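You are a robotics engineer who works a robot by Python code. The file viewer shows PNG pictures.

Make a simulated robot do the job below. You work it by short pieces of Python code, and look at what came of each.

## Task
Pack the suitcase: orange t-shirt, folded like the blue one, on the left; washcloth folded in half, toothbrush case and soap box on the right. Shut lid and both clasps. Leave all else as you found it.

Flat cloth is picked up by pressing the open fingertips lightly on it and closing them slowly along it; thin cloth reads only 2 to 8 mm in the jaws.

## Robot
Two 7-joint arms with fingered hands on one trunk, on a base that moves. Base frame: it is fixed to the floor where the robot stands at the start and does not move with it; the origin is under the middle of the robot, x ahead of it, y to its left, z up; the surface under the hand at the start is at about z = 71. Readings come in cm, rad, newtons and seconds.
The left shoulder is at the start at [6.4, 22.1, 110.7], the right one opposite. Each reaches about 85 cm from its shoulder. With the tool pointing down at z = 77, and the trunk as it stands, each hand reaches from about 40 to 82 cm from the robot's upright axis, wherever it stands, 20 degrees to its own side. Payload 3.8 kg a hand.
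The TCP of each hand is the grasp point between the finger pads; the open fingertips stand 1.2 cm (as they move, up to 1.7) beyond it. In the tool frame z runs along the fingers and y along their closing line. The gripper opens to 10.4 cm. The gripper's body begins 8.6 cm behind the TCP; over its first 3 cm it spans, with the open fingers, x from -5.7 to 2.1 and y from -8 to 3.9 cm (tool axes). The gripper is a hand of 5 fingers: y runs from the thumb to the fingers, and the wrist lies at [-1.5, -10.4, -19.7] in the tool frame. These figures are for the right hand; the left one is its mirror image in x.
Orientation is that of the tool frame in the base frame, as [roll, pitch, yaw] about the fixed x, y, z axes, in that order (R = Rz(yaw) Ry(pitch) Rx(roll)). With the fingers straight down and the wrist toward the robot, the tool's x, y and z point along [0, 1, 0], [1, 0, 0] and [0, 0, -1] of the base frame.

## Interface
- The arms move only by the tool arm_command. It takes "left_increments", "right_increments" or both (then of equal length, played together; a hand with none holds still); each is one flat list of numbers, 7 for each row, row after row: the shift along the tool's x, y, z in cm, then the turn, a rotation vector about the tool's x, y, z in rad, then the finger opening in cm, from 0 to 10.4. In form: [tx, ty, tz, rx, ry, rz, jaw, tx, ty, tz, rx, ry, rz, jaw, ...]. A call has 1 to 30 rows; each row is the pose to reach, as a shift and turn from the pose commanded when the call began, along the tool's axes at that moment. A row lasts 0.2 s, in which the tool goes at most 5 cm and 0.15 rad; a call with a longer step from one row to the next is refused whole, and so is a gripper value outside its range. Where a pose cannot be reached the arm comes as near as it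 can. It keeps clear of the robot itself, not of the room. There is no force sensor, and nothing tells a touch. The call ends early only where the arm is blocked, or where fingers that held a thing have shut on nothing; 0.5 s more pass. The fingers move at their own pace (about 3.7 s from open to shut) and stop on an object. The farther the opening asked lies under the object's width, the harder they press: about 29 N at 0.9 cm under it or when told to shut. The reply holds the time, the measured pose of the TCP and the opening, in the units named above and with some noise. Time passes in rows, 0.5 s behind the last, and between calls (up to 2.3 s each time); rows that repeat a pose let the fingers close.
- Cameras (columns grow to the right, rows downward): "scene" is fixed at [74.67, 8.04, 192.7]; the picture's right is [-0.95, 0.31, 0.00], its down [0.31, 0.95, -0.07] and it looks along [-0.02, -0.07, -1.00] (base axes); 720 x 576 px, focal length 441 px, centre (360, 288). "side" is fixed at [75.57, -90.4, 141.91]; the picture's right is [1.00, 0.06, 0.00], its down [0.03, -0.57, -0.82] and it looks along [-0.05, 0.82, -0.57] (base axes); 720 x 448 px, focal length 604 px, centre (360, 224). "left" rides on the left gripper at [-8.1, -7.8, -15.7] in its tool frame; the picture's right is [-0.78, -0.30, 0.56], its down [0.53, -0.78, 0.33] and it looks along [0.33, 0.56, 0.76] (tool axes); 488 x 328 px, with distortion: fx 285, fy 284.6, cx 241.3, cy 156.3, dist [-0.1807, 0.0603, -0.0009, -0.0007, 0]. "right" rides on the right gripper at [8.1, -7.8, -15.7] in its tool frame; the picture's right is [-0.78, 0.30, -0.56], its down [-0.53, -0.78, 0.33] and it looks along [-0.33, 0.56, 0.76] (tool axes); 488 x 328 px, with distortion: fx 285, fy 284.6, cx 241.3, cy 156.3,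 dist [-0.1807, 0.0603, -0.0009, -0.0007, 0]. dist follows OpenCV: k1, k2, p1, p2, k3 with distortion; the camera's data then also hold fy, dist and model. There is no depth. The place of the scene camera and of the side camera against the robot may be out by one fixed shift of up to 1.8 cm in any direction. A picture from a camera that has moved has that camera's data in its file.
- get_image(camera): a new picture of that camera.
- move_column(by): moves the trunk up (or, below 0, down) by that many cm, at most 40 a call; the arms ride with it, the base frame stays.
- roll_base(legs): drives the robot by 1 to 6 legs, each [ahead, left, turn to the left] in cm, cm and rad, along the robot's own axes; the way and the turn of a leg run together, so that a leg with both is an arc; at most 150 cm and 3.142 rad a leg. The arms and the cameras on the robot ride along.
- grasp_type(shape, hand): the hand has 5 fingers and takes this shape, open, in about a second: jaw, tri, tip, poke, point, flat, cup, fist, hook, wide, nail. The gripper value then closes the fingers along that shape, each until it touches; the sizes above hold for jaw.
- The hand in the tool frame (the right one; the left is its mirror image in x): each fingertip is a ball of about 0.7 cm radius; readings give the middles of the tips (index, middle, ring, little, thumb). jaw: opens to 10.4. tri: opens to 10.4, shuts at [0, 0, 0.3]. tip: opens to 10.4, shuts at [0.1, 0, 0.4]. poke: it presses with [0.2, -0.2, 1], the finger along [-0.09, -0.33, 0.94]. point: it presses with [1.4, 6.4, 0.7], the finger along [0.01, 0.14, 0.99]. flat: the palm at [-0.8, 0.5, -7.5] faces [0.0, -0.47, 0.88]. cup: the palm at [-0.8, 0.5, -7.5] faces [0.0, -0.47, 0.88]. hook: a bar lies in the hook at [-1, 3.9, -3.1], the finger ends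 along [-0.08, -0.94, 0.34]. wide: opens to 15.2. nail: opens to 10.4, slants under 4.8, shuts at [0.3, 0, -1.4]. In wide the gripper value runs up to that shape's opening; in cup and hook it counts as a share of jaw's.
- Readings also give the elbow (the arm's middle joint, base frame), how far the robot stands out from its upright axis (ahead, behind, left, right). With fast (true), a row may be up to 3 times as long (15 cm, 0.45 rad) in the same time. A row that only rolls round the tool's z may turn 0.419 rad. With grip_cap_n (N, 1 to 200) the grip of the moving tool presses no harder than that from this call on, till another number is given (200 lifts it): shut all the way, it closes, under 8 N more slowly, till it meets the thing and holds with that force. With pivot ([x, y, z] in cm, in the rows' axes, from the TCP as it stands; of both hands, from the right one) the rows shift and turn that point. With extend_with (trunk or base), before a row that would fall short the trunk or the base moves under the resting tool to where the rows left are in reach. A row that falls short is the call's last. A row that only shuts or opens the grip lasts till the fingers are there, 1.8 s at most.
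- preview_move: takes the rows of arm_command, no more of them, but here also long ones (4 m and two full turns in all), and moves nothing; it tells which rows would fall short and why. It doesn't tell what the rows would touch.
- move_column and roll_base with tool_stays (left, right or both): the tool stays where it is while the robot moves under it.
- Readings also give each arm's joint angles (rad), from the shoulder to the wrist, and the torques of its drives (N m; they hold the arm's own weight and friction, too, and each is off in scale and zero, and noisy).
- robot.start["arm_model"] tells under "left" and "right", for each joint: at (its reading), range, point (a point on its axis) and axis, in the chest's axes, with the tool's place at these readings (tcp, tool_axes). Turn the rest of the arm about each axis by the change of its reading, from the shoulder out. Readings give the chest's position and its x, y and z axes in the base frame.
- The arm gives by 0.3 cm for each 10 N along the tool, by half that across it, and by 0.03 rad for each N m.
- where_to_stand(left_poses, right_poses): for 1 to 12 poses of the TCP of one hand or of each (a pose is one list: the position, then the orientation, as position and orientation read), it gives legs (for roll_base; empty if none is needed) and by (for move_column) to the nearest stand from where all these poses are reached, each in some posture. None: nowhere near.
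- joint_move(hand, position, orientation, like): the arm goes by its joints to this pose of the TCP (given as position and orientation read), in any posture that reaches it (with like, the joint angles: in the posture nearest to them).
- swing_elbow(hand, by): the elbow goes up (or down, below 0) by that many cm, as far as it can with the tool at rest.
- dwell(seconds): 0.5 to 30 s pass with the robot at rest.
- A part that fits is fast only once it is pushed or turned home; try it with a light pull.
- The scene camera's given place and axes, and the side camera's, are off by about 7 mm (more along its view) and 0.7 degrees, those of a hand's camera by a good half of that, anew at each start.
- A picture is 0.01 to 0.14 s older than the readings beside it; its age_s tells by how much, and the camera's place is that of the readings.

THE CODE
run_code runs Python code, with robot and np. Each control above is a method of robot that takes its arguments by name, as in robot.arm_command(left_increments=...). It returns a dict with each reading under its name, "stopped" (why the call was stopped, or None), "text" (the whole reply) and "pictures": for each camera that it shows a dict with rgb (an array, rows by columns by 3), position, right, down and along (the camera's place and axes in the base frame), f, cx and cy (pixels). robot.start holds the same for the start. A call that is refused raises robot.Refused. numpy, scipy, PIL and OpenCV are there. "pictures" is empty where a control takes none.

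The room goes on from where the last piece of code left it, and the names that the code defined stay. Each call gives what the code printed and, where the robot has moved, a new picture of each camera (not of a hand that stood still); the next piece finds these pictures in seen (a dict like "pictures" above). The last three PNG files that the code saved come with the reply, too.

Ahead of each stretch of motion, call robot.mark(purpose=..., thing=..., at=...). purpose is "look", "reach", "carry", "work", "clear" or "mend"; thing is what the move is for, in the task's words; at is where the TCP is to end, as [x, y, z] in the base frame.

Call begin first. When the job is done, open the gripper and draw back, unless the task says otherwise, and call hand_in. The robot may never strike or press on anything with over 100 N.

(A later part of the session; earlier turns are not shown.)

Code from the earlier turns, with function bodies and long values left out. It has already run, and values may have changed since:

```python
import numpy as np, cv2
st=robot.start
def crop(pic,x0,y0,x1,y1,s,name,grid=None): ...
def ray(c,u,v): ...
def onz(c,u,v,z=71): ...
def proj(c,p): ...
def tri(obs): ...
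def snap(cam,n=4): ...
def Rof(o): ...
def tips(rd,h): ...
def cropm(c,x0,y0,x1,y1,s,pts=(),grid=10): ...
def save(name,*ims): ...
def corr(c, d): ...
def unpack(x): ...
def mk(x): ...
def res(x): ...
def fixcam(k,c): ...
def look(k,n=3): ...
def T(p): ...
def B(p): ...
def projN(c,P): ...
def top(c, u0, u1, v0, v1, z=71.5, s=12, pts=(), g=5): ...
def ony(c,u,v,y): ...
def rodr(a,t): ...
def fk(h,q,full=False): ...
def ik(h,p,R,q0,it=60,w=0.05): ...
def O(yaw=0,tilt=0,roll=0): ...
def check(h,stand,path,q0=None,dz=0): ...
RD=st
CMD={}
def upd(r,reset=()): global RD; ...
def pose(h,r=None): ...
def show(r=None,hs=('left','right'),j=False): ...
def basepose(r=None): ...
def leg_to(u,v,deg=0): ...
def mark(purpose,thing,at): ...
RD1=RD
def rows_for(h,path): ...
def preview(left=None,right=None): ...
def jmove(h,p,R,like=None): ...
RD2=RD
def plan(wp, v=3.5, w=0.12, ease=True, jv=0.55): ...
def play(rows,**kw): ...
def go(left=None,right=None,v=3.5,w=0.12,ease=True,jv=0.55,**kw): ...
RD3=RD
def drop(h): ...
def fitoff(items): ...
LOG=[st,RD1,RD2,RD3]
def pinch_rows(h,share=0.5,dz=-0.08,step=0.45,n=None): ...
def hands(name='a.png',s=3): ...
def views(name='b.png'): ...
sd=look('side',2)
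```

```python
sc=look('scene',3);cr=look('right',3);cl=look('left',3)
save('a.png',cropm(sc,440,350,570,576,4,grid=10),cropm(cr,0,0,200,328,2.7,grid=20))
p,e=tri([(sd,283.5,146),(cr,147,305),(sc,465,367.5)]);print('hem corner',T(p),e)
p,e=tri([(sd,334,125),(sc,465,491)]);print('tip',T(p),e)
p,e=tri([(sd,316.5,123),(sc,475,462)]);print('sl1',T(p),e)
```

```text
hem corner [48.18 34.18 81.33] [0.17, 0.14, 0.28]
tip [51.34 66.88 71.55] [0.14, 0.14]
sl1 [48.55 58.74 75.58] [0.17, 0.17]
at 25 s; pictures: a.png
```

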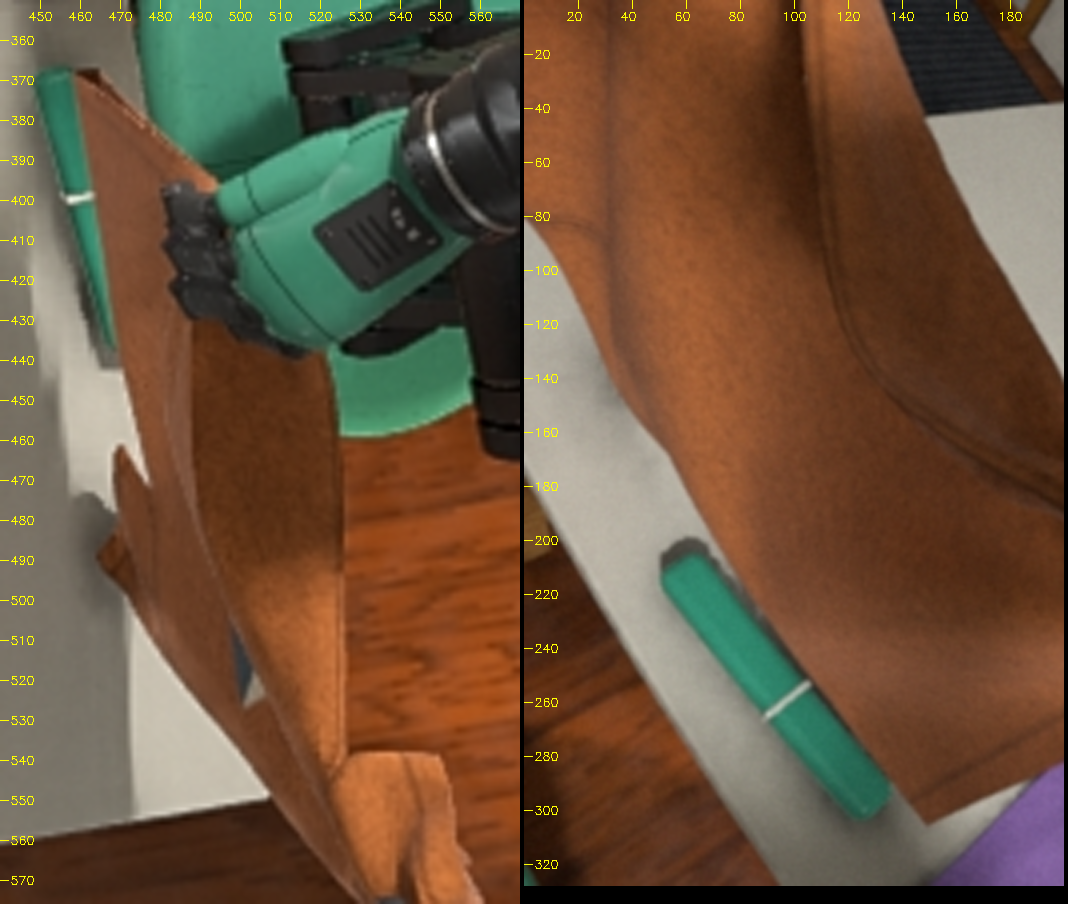

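```python
mark('work','orange t-shirt: lay it face down',[69,65.8,97.5])
YL,YR=-15,30
Lw=[((47.2,65.8,117.6),O(YL,8),0),((47.2,65.8,117.7),O(YL,8),0)];Rw=[((47.4,39.8,108.9),O(YR,8),0),((47.4,39.8,108.9),O(YR,8),0)]
a=plan({'left':Lw[:1],'right':Rw[:1]},v=0.7,ease=False)
sv={h:list(CMD[h]) for h in CMD}
for h in a: CMD[h]=list(a[h][-1])
pts=[(50,115.4),(55.5,110.6),(69,97.5)]
b=plan({'left':[((u,65.8,z),O(YL,8),0) for u,z in pts],'right':[((u,39.8,z-8.9),O(YR,8),0) for u,z in pts]},v=[1.0,1.5,1.8])
CMD.update(sv)
r=play({h:a[h]+b[h] for h in a});show(j=True);LOG.append(RD)
hands();views()
```

```text
t 30.6 stopped None
left [69.   65.92 97.41] dev [ 0.    0.12 -0.09] rot dev 0.005 grip 0.2
   q [1.497, 0.841, -1.114, 1.838, 0.981, -1.241, 0.679] tq [17.81, 0.67, 7.77, 0.47, -1.05, 0.97, -0.01] 
   tips [[-0.5, 1.46, 0.49], [1.08, 0.59, 0.15], [2.69, 0.41, 0.02], [4.34, 0.66, -1.15], [-0.22, 0.32, -0.06]] elbow [ 35.75  94.42 106.3 ]
right [69.   39.83 88.55] dev [ 0.    0.03 -0.05] rot dev 0.006 grip 0.59
   q [1.126, 0.789, -0.887, 1.782, 0.965, -1.08, 0.297] tq [14.34, 2.05, 8.14, 1.63, -0.01, 1.14, 0.06] 
   tips [[0.37, 1.39, 0.36], [-1.15, 0.89, 0.21], [-2.63, 0.53, 0.04], [-4.38, 0.73, -1.25], [0.04, -0.03, -0.19]] elbow [33.97 11.1  98.9 ]
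at 32 s; pictures: scene, right, left, side, a.png, b.png, c.png
```

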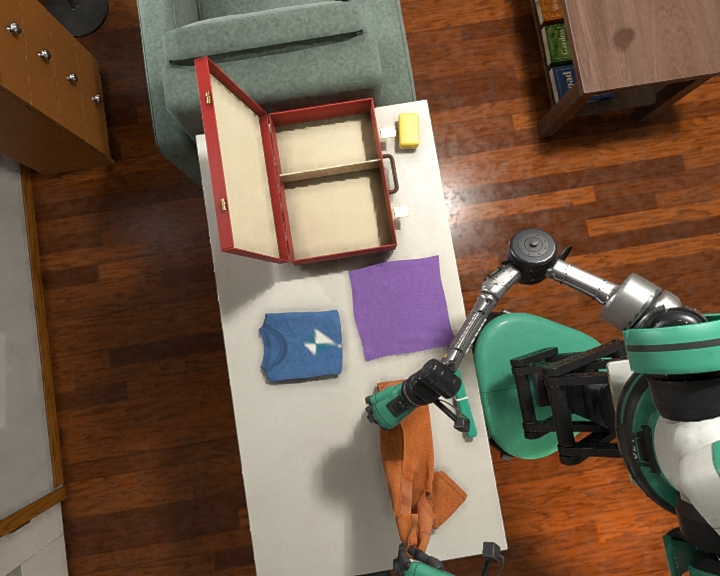

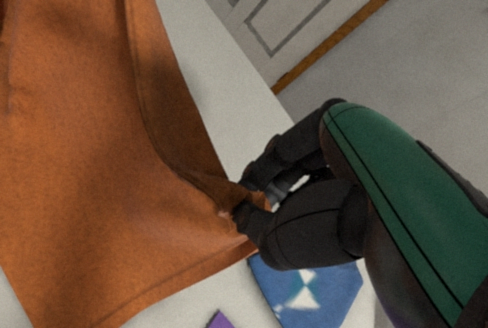

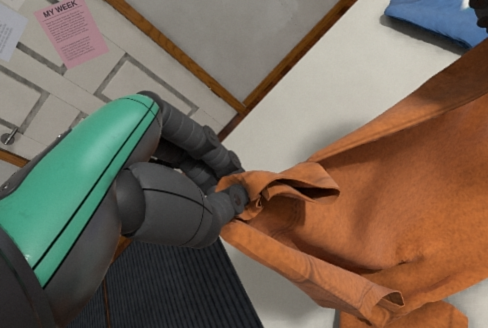

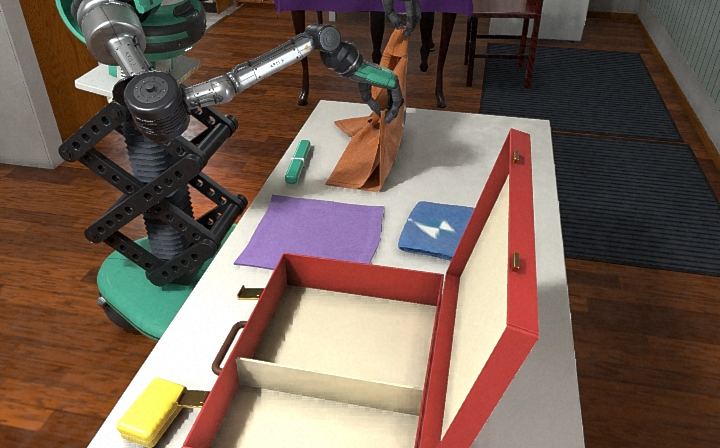

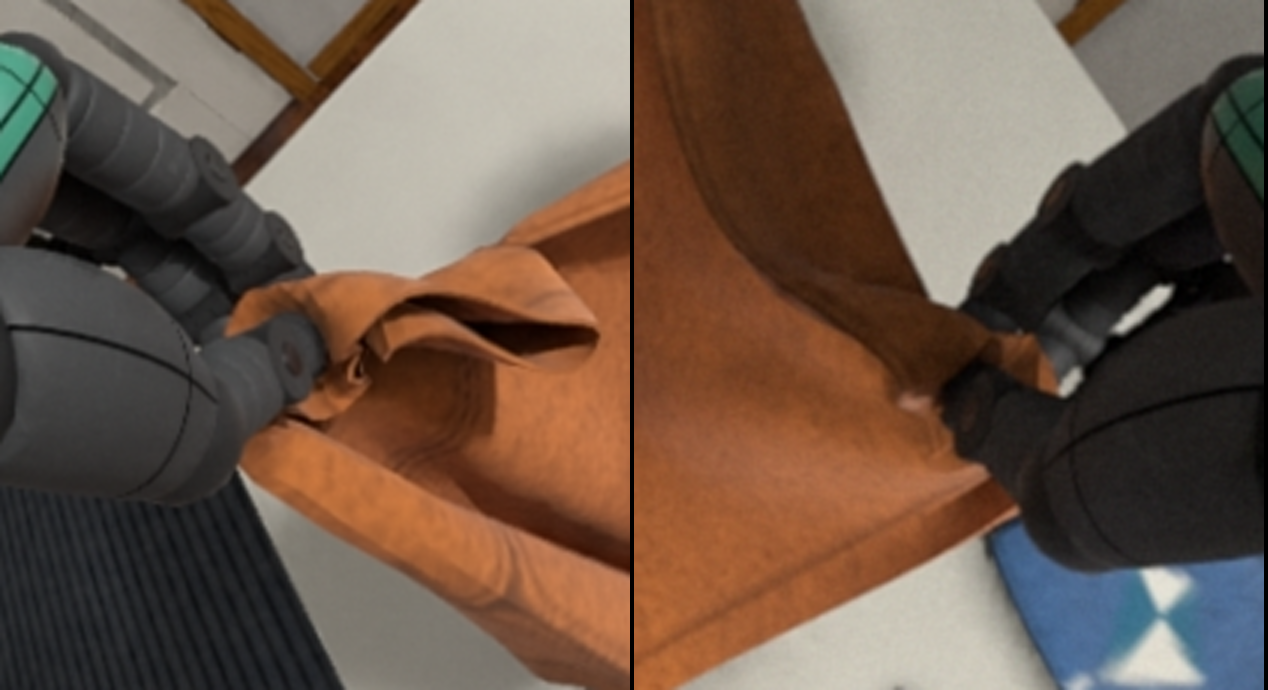

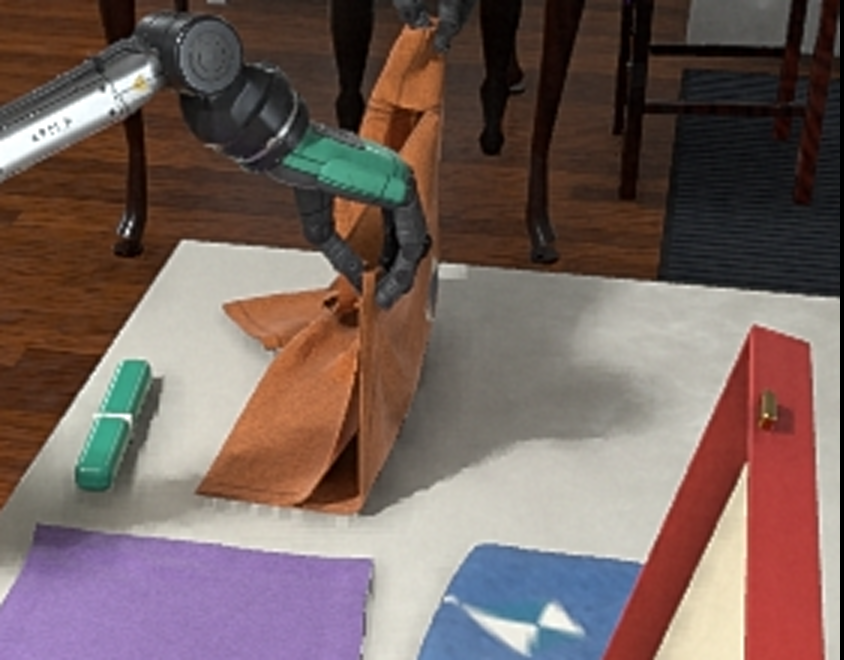

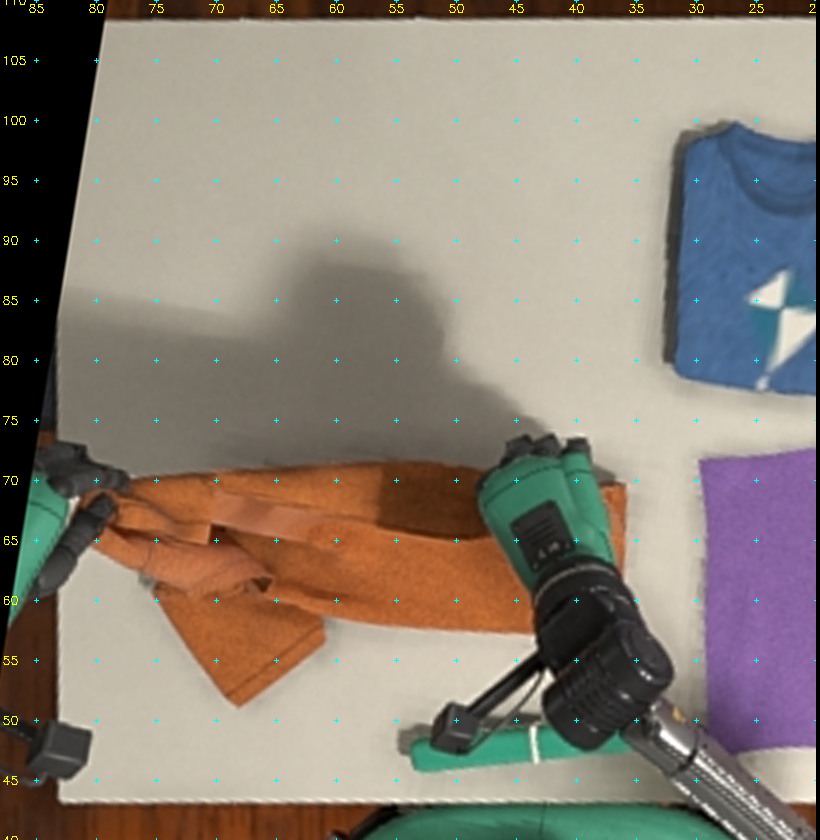

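```python
sc=look('scene',4);cr=look('right',3);cl=look('left',3);sd=look('side',4)
save('a.png',cropm(sc,365,400,485,576,6,grid=10))
save('b.png',cropm(cl,190,100,488,328,3.6,grid=20))
save('c.png',cropm(sd,320,10,430,200,5.5,grid=10),cropm(cr,0,0,200,328,3,grid=20))
```

```text
at 35 s; pictures: a.png, b.png, c.png
```

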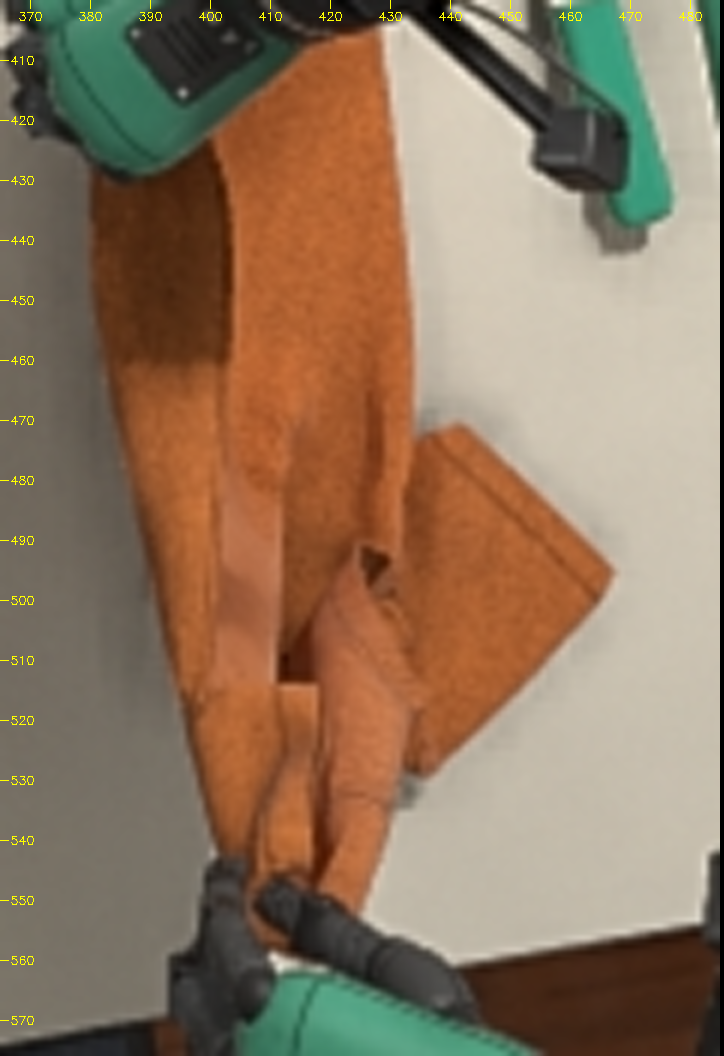

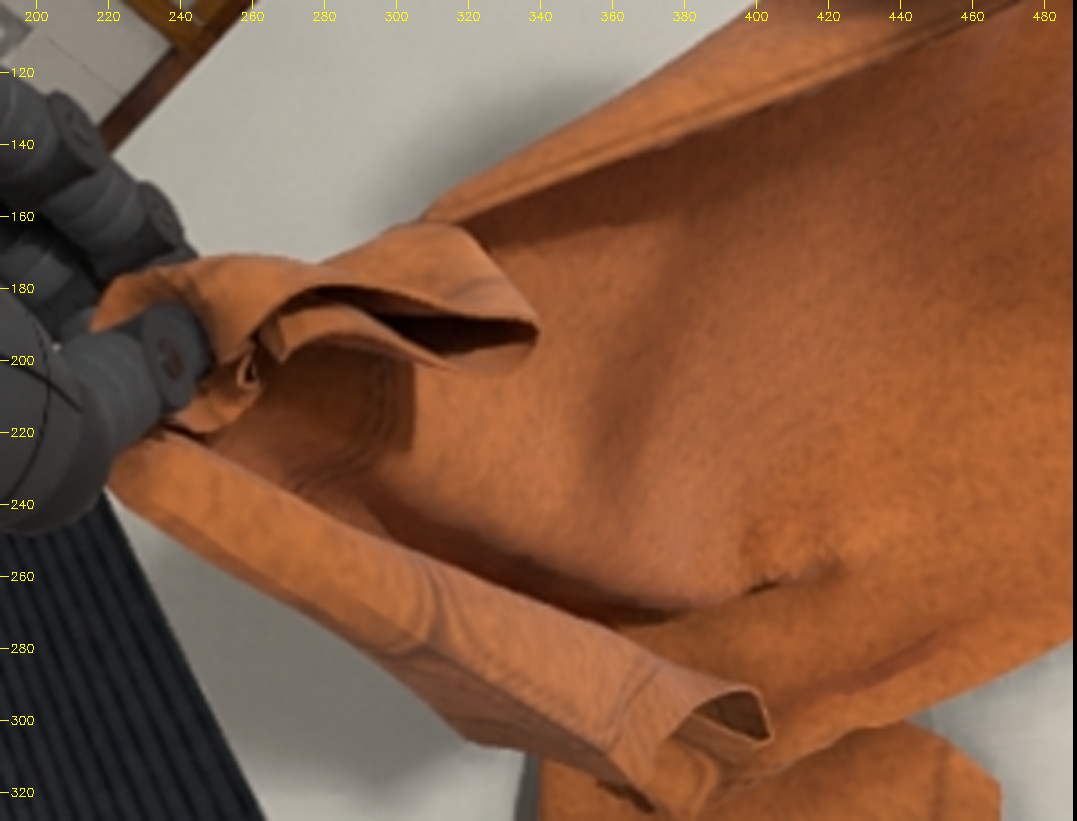

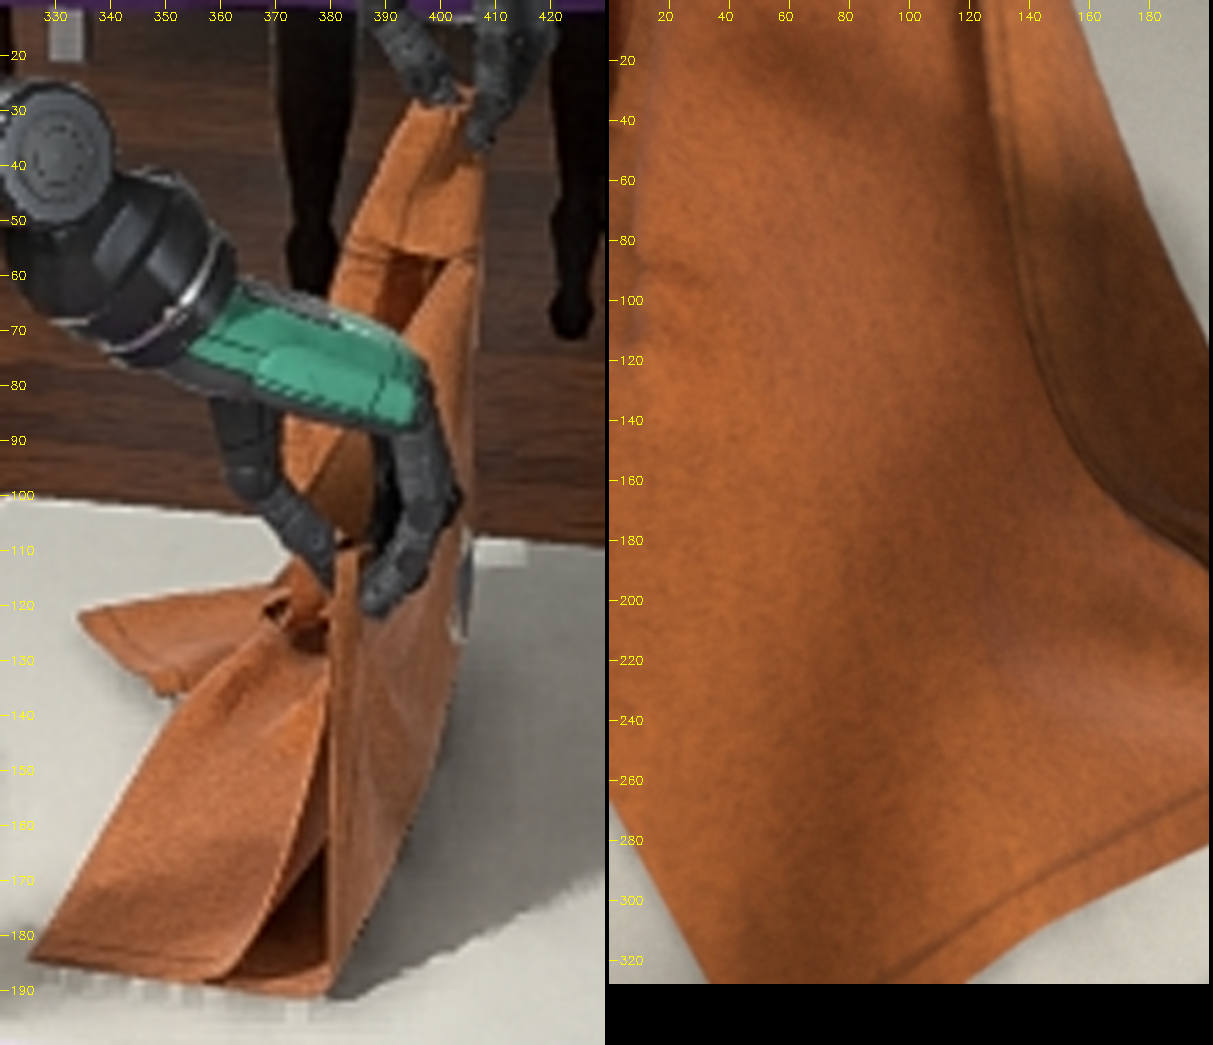

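```python
p,e=tri([(sc,427,493),(cl,395,298)]);print('neck corner',T(p),e)
Lw=[((62.5,65.8,104.5),O(-45,8),0),((56,65.8,111),O(-70,8),0)];Rw=[((62.5,39.8,95.6),O(YR,8),0),((56,39.8,102.1),O(YR,8),0)]
pv=robot.preview_move(left_increments=rows_for('left',Lw),right_increments=rows_for('right',Rw));print(pv['text'])
if 'short' not in pv['text']:
    mark('mend','orange t-shirt: swing the collar outward',[56,65.8,111])
    r=go(Lw,Rw,v=1.8,w=0.1);show(j=True);LOG.append(RD)
    sc=look('scene',3);cl=look('left',3);sd=look('side',3)
    save('a.png',cropm(sc,400,400,540,576,5,grid=10),cropm(sd,300,0,420,200,4.4,grid=10));save('b.png',cropm(cl,0,0,488,328,2.4,grid=20))
```

```text
neck corner [61.75 64.44 75.26] [0.06, 0.06]
every row is in reach
left fingertips at the last pose, as now bent (base frame): [[65.5, 54.6, 110.7], [66.9, 55.8, 110.9], [68.4, 56.4, 111.0], [70.0, 56.6, 112.2], [65.6, 55.9, 111.1]]
right fingertips at the last pose, as now bent (base frame): [[62.8, 31.3, 101.9], [62.9, 29.7, 101.9], [63.0, 28.1, 102.2], [63.6, 26.6, 103.4], [61.6, 30.5, 102.2]]
t 37.3 stopped None
left [ 56.07  65.94 110.93] dev [ 0.07  0.14 -0.07] rot dev 0.006 grip 0.2
   q [1.597, 0.949, -0.819, 1.824, 1.899, -1.449, -0.291] tq [15.3, 0.53, 6.44, -0.92, 0.22, 0.88, 0.01] 
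   tips [[-0.44, 1.65, 0.51], [1.08, 0.59, 0.15], [2.69, 0.41, 0.02], [4.34, 0.66, -1.15], [-0.29, 0.32, -0.04]] elbow [ 33.43  96.89 109.69]
right [ 55.99  39.76 102.06] dev [-0.01 -0.04 -0.04] rot dev 0.004 grip 0.59
   q [1.257, 0.991, -0.705, 2.258, 1.187, -1.421, 0.56] tq [12.11, 1.46, 7.09, -1.71, -0.08, 0.92, -0.03] 
   tips [[0.37, 1.39, 0.36], [-1.26, 0.91, 0.25], [-2.63, 0.53, 0.04], [-4.38, 0.73, -1.25], [0.04, -0.03, -0.19]] elbow [ 31.53   6.76 104.2 ]
at 38 s; pictures: scene, right, left, side, a.png, b.png
```

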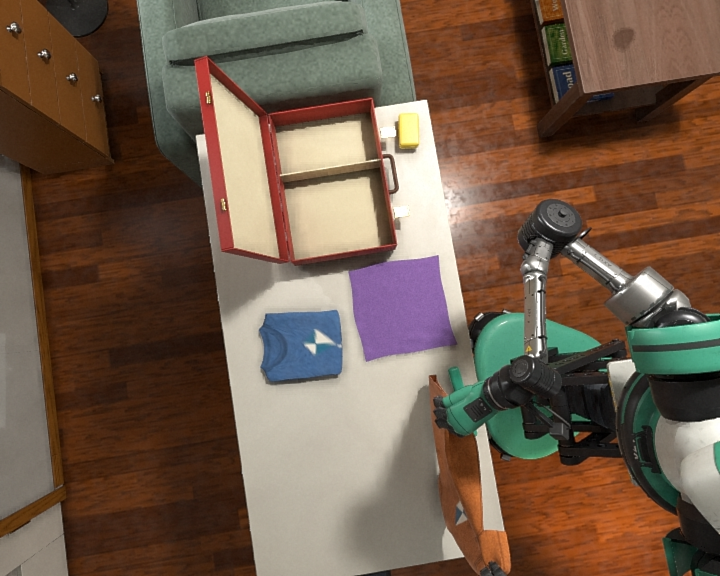

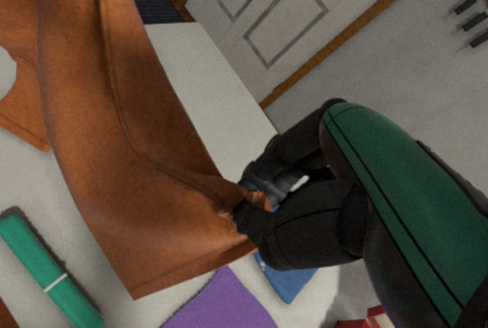

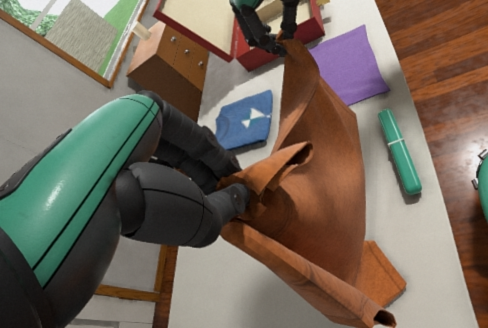

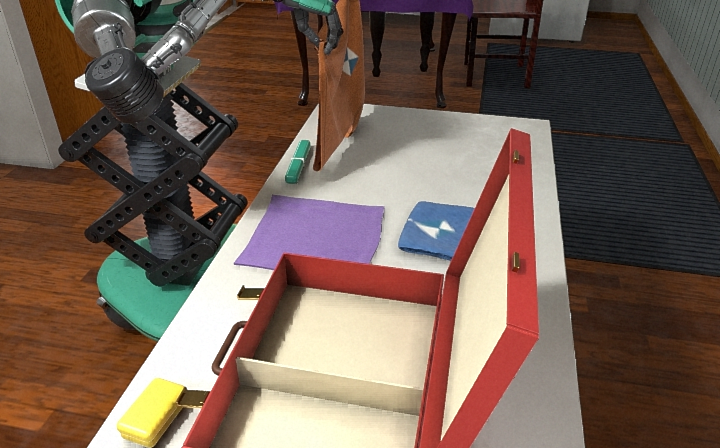

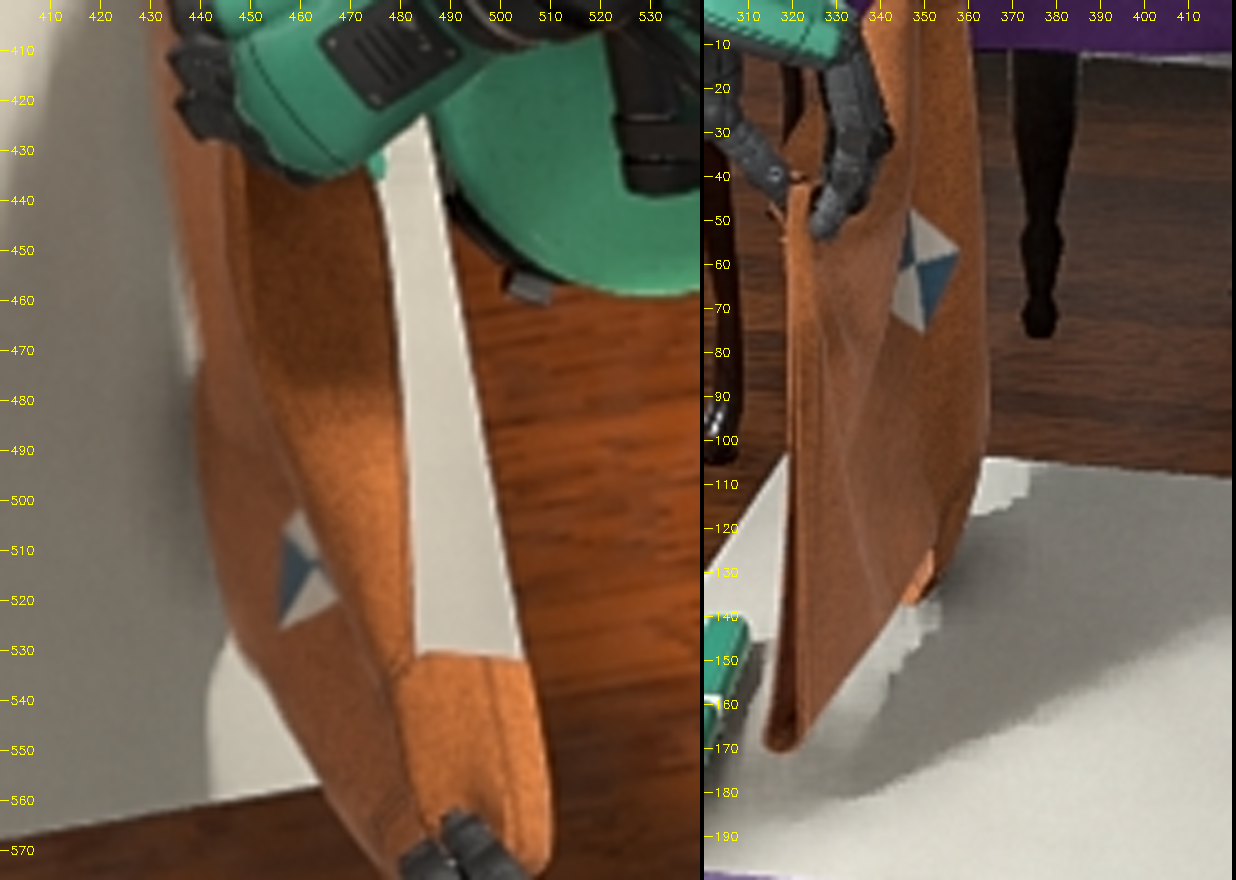

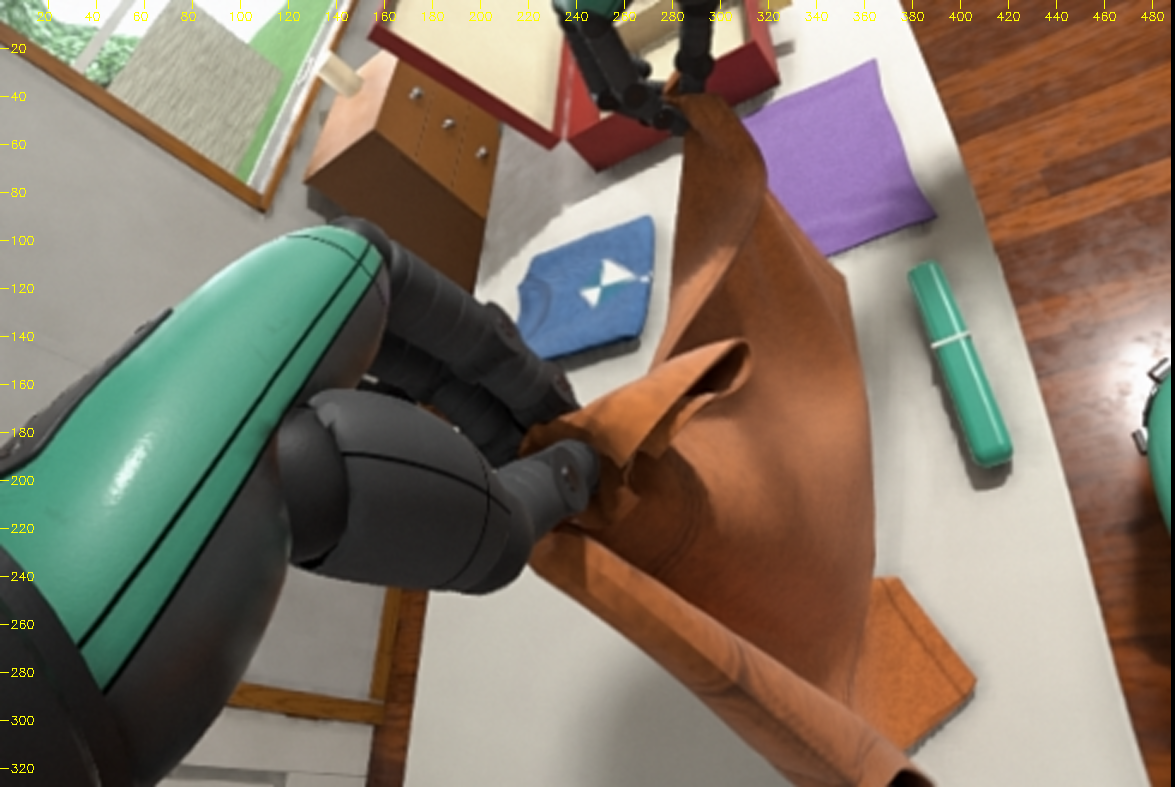

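```python
def onsph(c,u,v,ctr,rad):
    o,d=ray(c,u,v);b=(o-ctr)@d;q=b*b-((o-ctr)@(o-ctr)-rad*rad);return o+d*(-b+np.sqrt(q))
tc=np.array(RD['left_position'])
for rad in (21,23.4): print(T(onsph(cl,385,320,tc,rad)))
print('seam',T(onsph(cl,298,283,tc,14)))
print(T(onz(cl,406,283,71.6)),T(onz(cl,374,241,71.6)))
Lw=[((56,65.8,112),O(-100,4),0),((56,65.8,112),O(-125,0),0),((62,65.8,106),O(-125,0),0),((70,65.8,98),O(-120,0),0),((75,65.8,93),O(-90,4),0),((80,65.8,88),O(-50,8),0)]
pv=robot.preview_move(left_increments=rows_for('left',Lw));print(pv['text'])
check('left',basepose(),[(p,R) for p,R,j in Lw],np.array(RD['left_joint angles']));
```

```text
[51.18 73.12 91.81]
[51.7  73.16 89.1 ]
seam [58.08 69.67 97.59]
[51.09 67.87 71.6 ] [55.47 60.31 71.6 ]
every row is in reach
left fingertips at the last pose, as now bent (base frame): [[89.9, 50.8, 87.7], [90.6, 52.5, 87.8], [91.9, 53.5, 88.0], [93.3, 54.3, 89.2], [89.3, 52.0, 88.1]]
l [ 56.   65.8 112. ] err 0.0 0.00 [ 1.75  0.76 -0.95  1.51  2.13 -1.72 -0.78] elbow [ 37.  93. 112.]
l [ 56.   65.8 112. ] err 0.0 0.00 [ 1.92  0.64 -1.17  1.31  2.27 -1.92 -1.19] elbow [ 39.  90. 116.]
l [ 62.   65.8 106. ] err 0.0 0.00 [ 1.88  0.53 -1.3   1.06  2.19 -1.89 -1.42] elbow [ 41.  87. 115.]
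l [70.  65.8 98. ] err 0.0 0.00 [ 1.82  0.16 -1.28  0.34  1.94 -1.92 -1.77] elbow [ 44.  76. 113.]
l [75.  65.8 93. ] err 26.0 1.29 [ 2.04 -0.38 -1.25  0.05  1.82 -1.89 -2.3 ] elbow [ 40.  61. 119.]
l [80.  65.8 88. ] err 56.5 2.80 [ 2.61 -0.38 -1.23  0.05  1.86 -1.9  -2.98] elbow [ 31.  61. 131.]
at 39 s; pictures: scene, side
```

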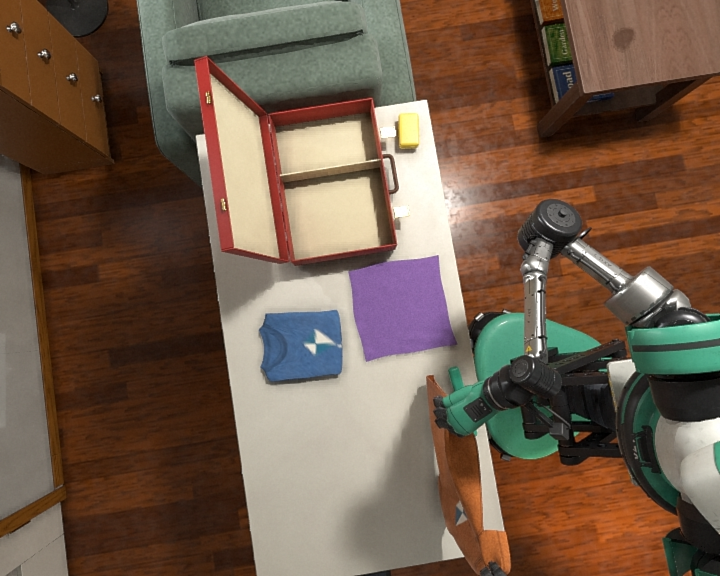

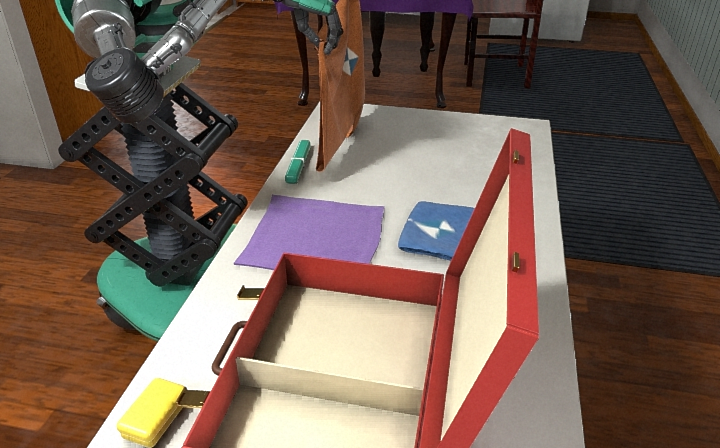

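```python
Lw=[((55.5,65.8,113),O(-122,0),0)];Rw=[((55.5,39.8,104),O(YR,8),0)]
mark('mend','orange t-shirt: swing the collar outward',[55.5,65.8,113])
r=go(Lw,Rw,v=1.8,w=0.1);show(j=True);LOG.append(RD)
sc=look('scene',3);cl=look('left',3);sd=look('side',3)
save('a.png',cropm(sc,400,400,540,576,5,grid=10),cropm(sd,300,0,420,200,4.4,grid=10));save('b.png',cropm(cl,0,0,488,328,2.4,grid=20))
```

```text
t 41.4 stopped None
left [ 55.55  65.91 112.93] dev [ 0.05  0.11 -0.07] rot dev 0.004 grip 0.2
   q [1.873, 0.63, -1.068, 1.33, 2.217, -1.944, -1.096] tq [17.81, -0.69, 6.3, -0.01, 0.7, 0.41, 0.04] 
   tips [[-0.22, 1.57, 0.53], [1.16, 0.49, 0.15], [2.69, 0.41, 0.02], [4.34, 0.66, -1.15], [-0.45, 0.27, -0.07]] elbow [ 39.48  89.54 114.99]
right [ 55.53  39.84 103.96] dev [ 0.03  0.04 -0.04] rot dev 0.004 grip 0.59
   q [1.299, 0.977, -0.681, 2.253, 1.229, -1.461, 0.569] tq [11.42, 1.1, 6.91, -1.71, -0.17, 1.02, -0.01] 
   tips [[0.37, 1.39, 0.36], [-1.26, 0.91, 0.25], [-2.63, 0.53, 0.04], [-4.38, 0.73, -1.25], [0.04, -0.03, -0.19]] elbow [ 32.08   7.03 104.78]
at 42 s; pictures: scene, right, left, side, a.png, b.png
```

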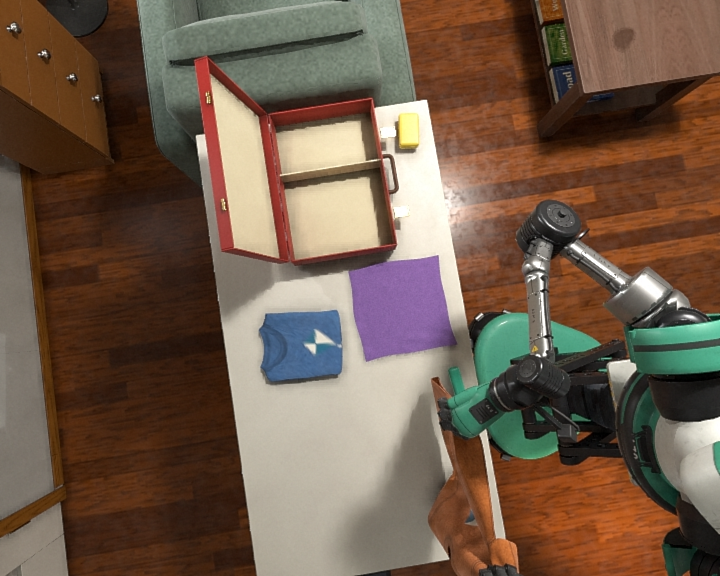

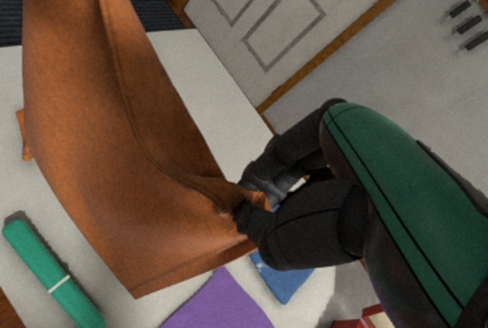

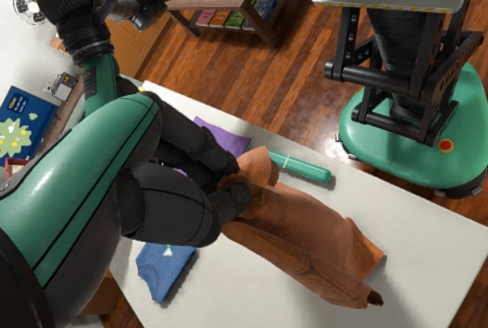

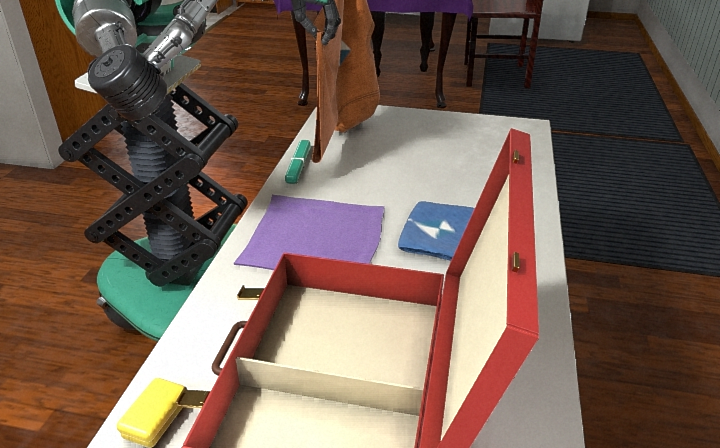

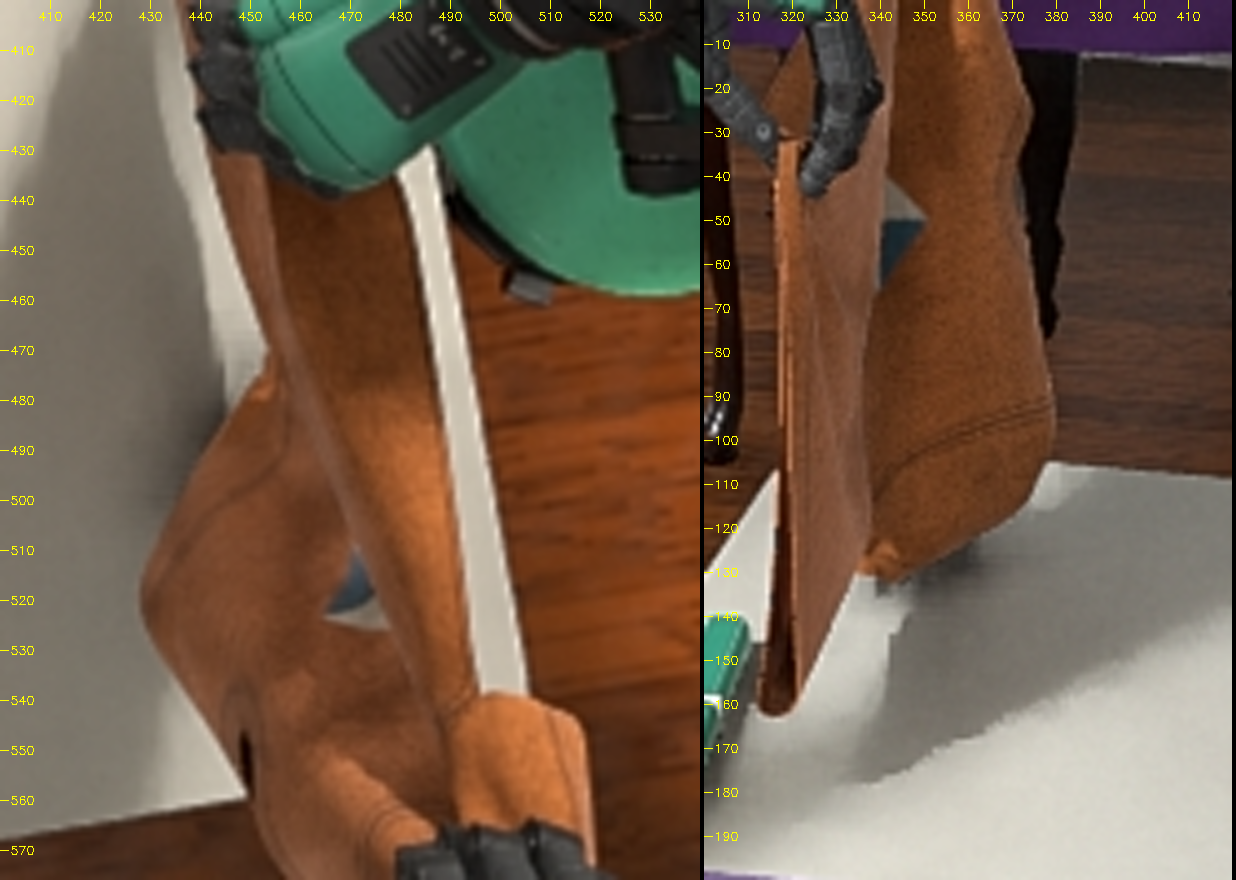

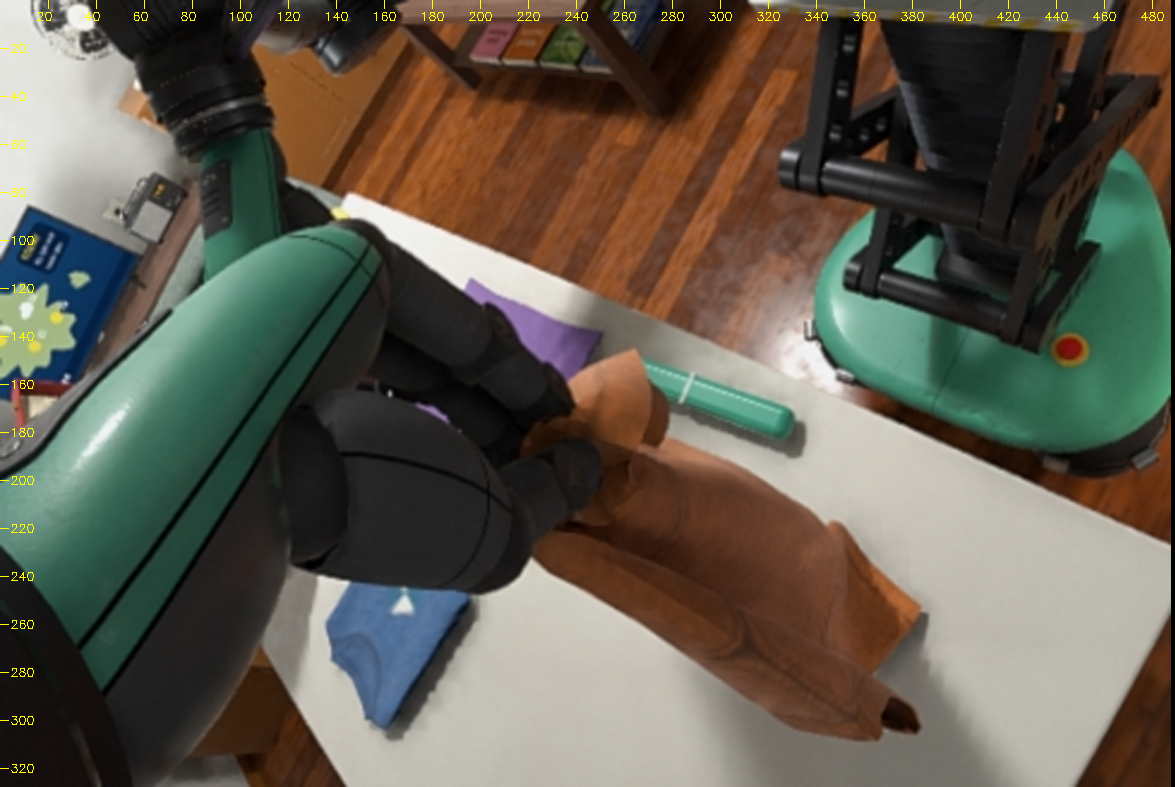

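```python
p,e=tri([(sc,428,520),(sd,380,92)]);print('shoulder',T(p),e)
p,e=tri([(sc,448,553),(cl,375,298)]);print('neck',T(p),e)
pts=[(59,110.4,-112),(64,106,-102),(72,98.5,-90)]
Lw=[((u,66,z),O(y,0),0) for u,z,y in pts];Rw=[((u,40,z-9),O(YR,8),0) for u,z,y in pts]
pv=robot.preview_move(left_increments=rows_for('left',Lw),right_increments=rows_for('right',Rw));print(pv['text'])
if 'short' not in pv['text']:
    mark('work','orange t-shirt: lay it face down',Lw[-1][0])
    r=go(Lw,Rw,v=1.6,w=0.1);show(j=True);LOG.append(RD)
    views();cl=look('left',2);save('a.png',cropm(cl,0,0,488,328,2.2,grid=20))
```

```text
shoulder [63.2  68.18 81.53] [0.13, 0.13]
neck [60.09 73.76 86.35] [0.13, 0.13]
every row is in reach
left fingertips at the last pose, as now bent (base frame): [[81.0, 52.4, 98.0], [82.5, 53.2, 98.3], [84.1, 53.1, 98.5], [85.7, 52.6, 99.7], [81.1, 53.7, 98.6]]
right fingertips at the last pose, as now bent (base frame): [[78.7, 28.9, 89.3], [78.7, 27.4, 89.3], [78.8, 25.8, 89.6], [79.4, 24.3, 90.8], [77.4, 28.1, 89.6]]
t 45.6 stopped None
left [72.02 66.06 98.43] dev [ 0.02  0.06 -0.07] rot dev 0.004 grip 0.2
   q [1.73, 0.438, -1.19, 0.815, 1.897, -1.574, -1.164] tq [21.38, 0.65, 5.44, 1.66, 0.83, 0.43, 0.08] 
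   tips [[-0.22, 1.57, 0.53], [1.16, 0.49, 0.15], [2.69, 0.41, 0.02], [4.34, 0.66, -1.15], [-0.45, 0.27, -0.07]] elbow [ 42.31  84.32 111.02]
right [72.04 40.01 89.44] dev [ 0.04  0.01 -0.06] rot dev 0.005 grip 0.59
   q [1.187, 0.71, -0.894, 1.642, 0.991, -1.082, 0.225] tq [15.5, 1.62, 8.09, 1.87, 0.06, 1.17, 0.06] 
   tips [[0.37, 1.39, 0.36], [-1.26, 0.91, 0.25], [-2.63, 0.53, 0.04], [-4.38, 0.73, -1.25], [0.04, -0.03, -0.19]] elbow [35.9  12.97 99.5 ]
at 46 s; pictures: scene, right, left, side, b.png, c.png, a.png
```

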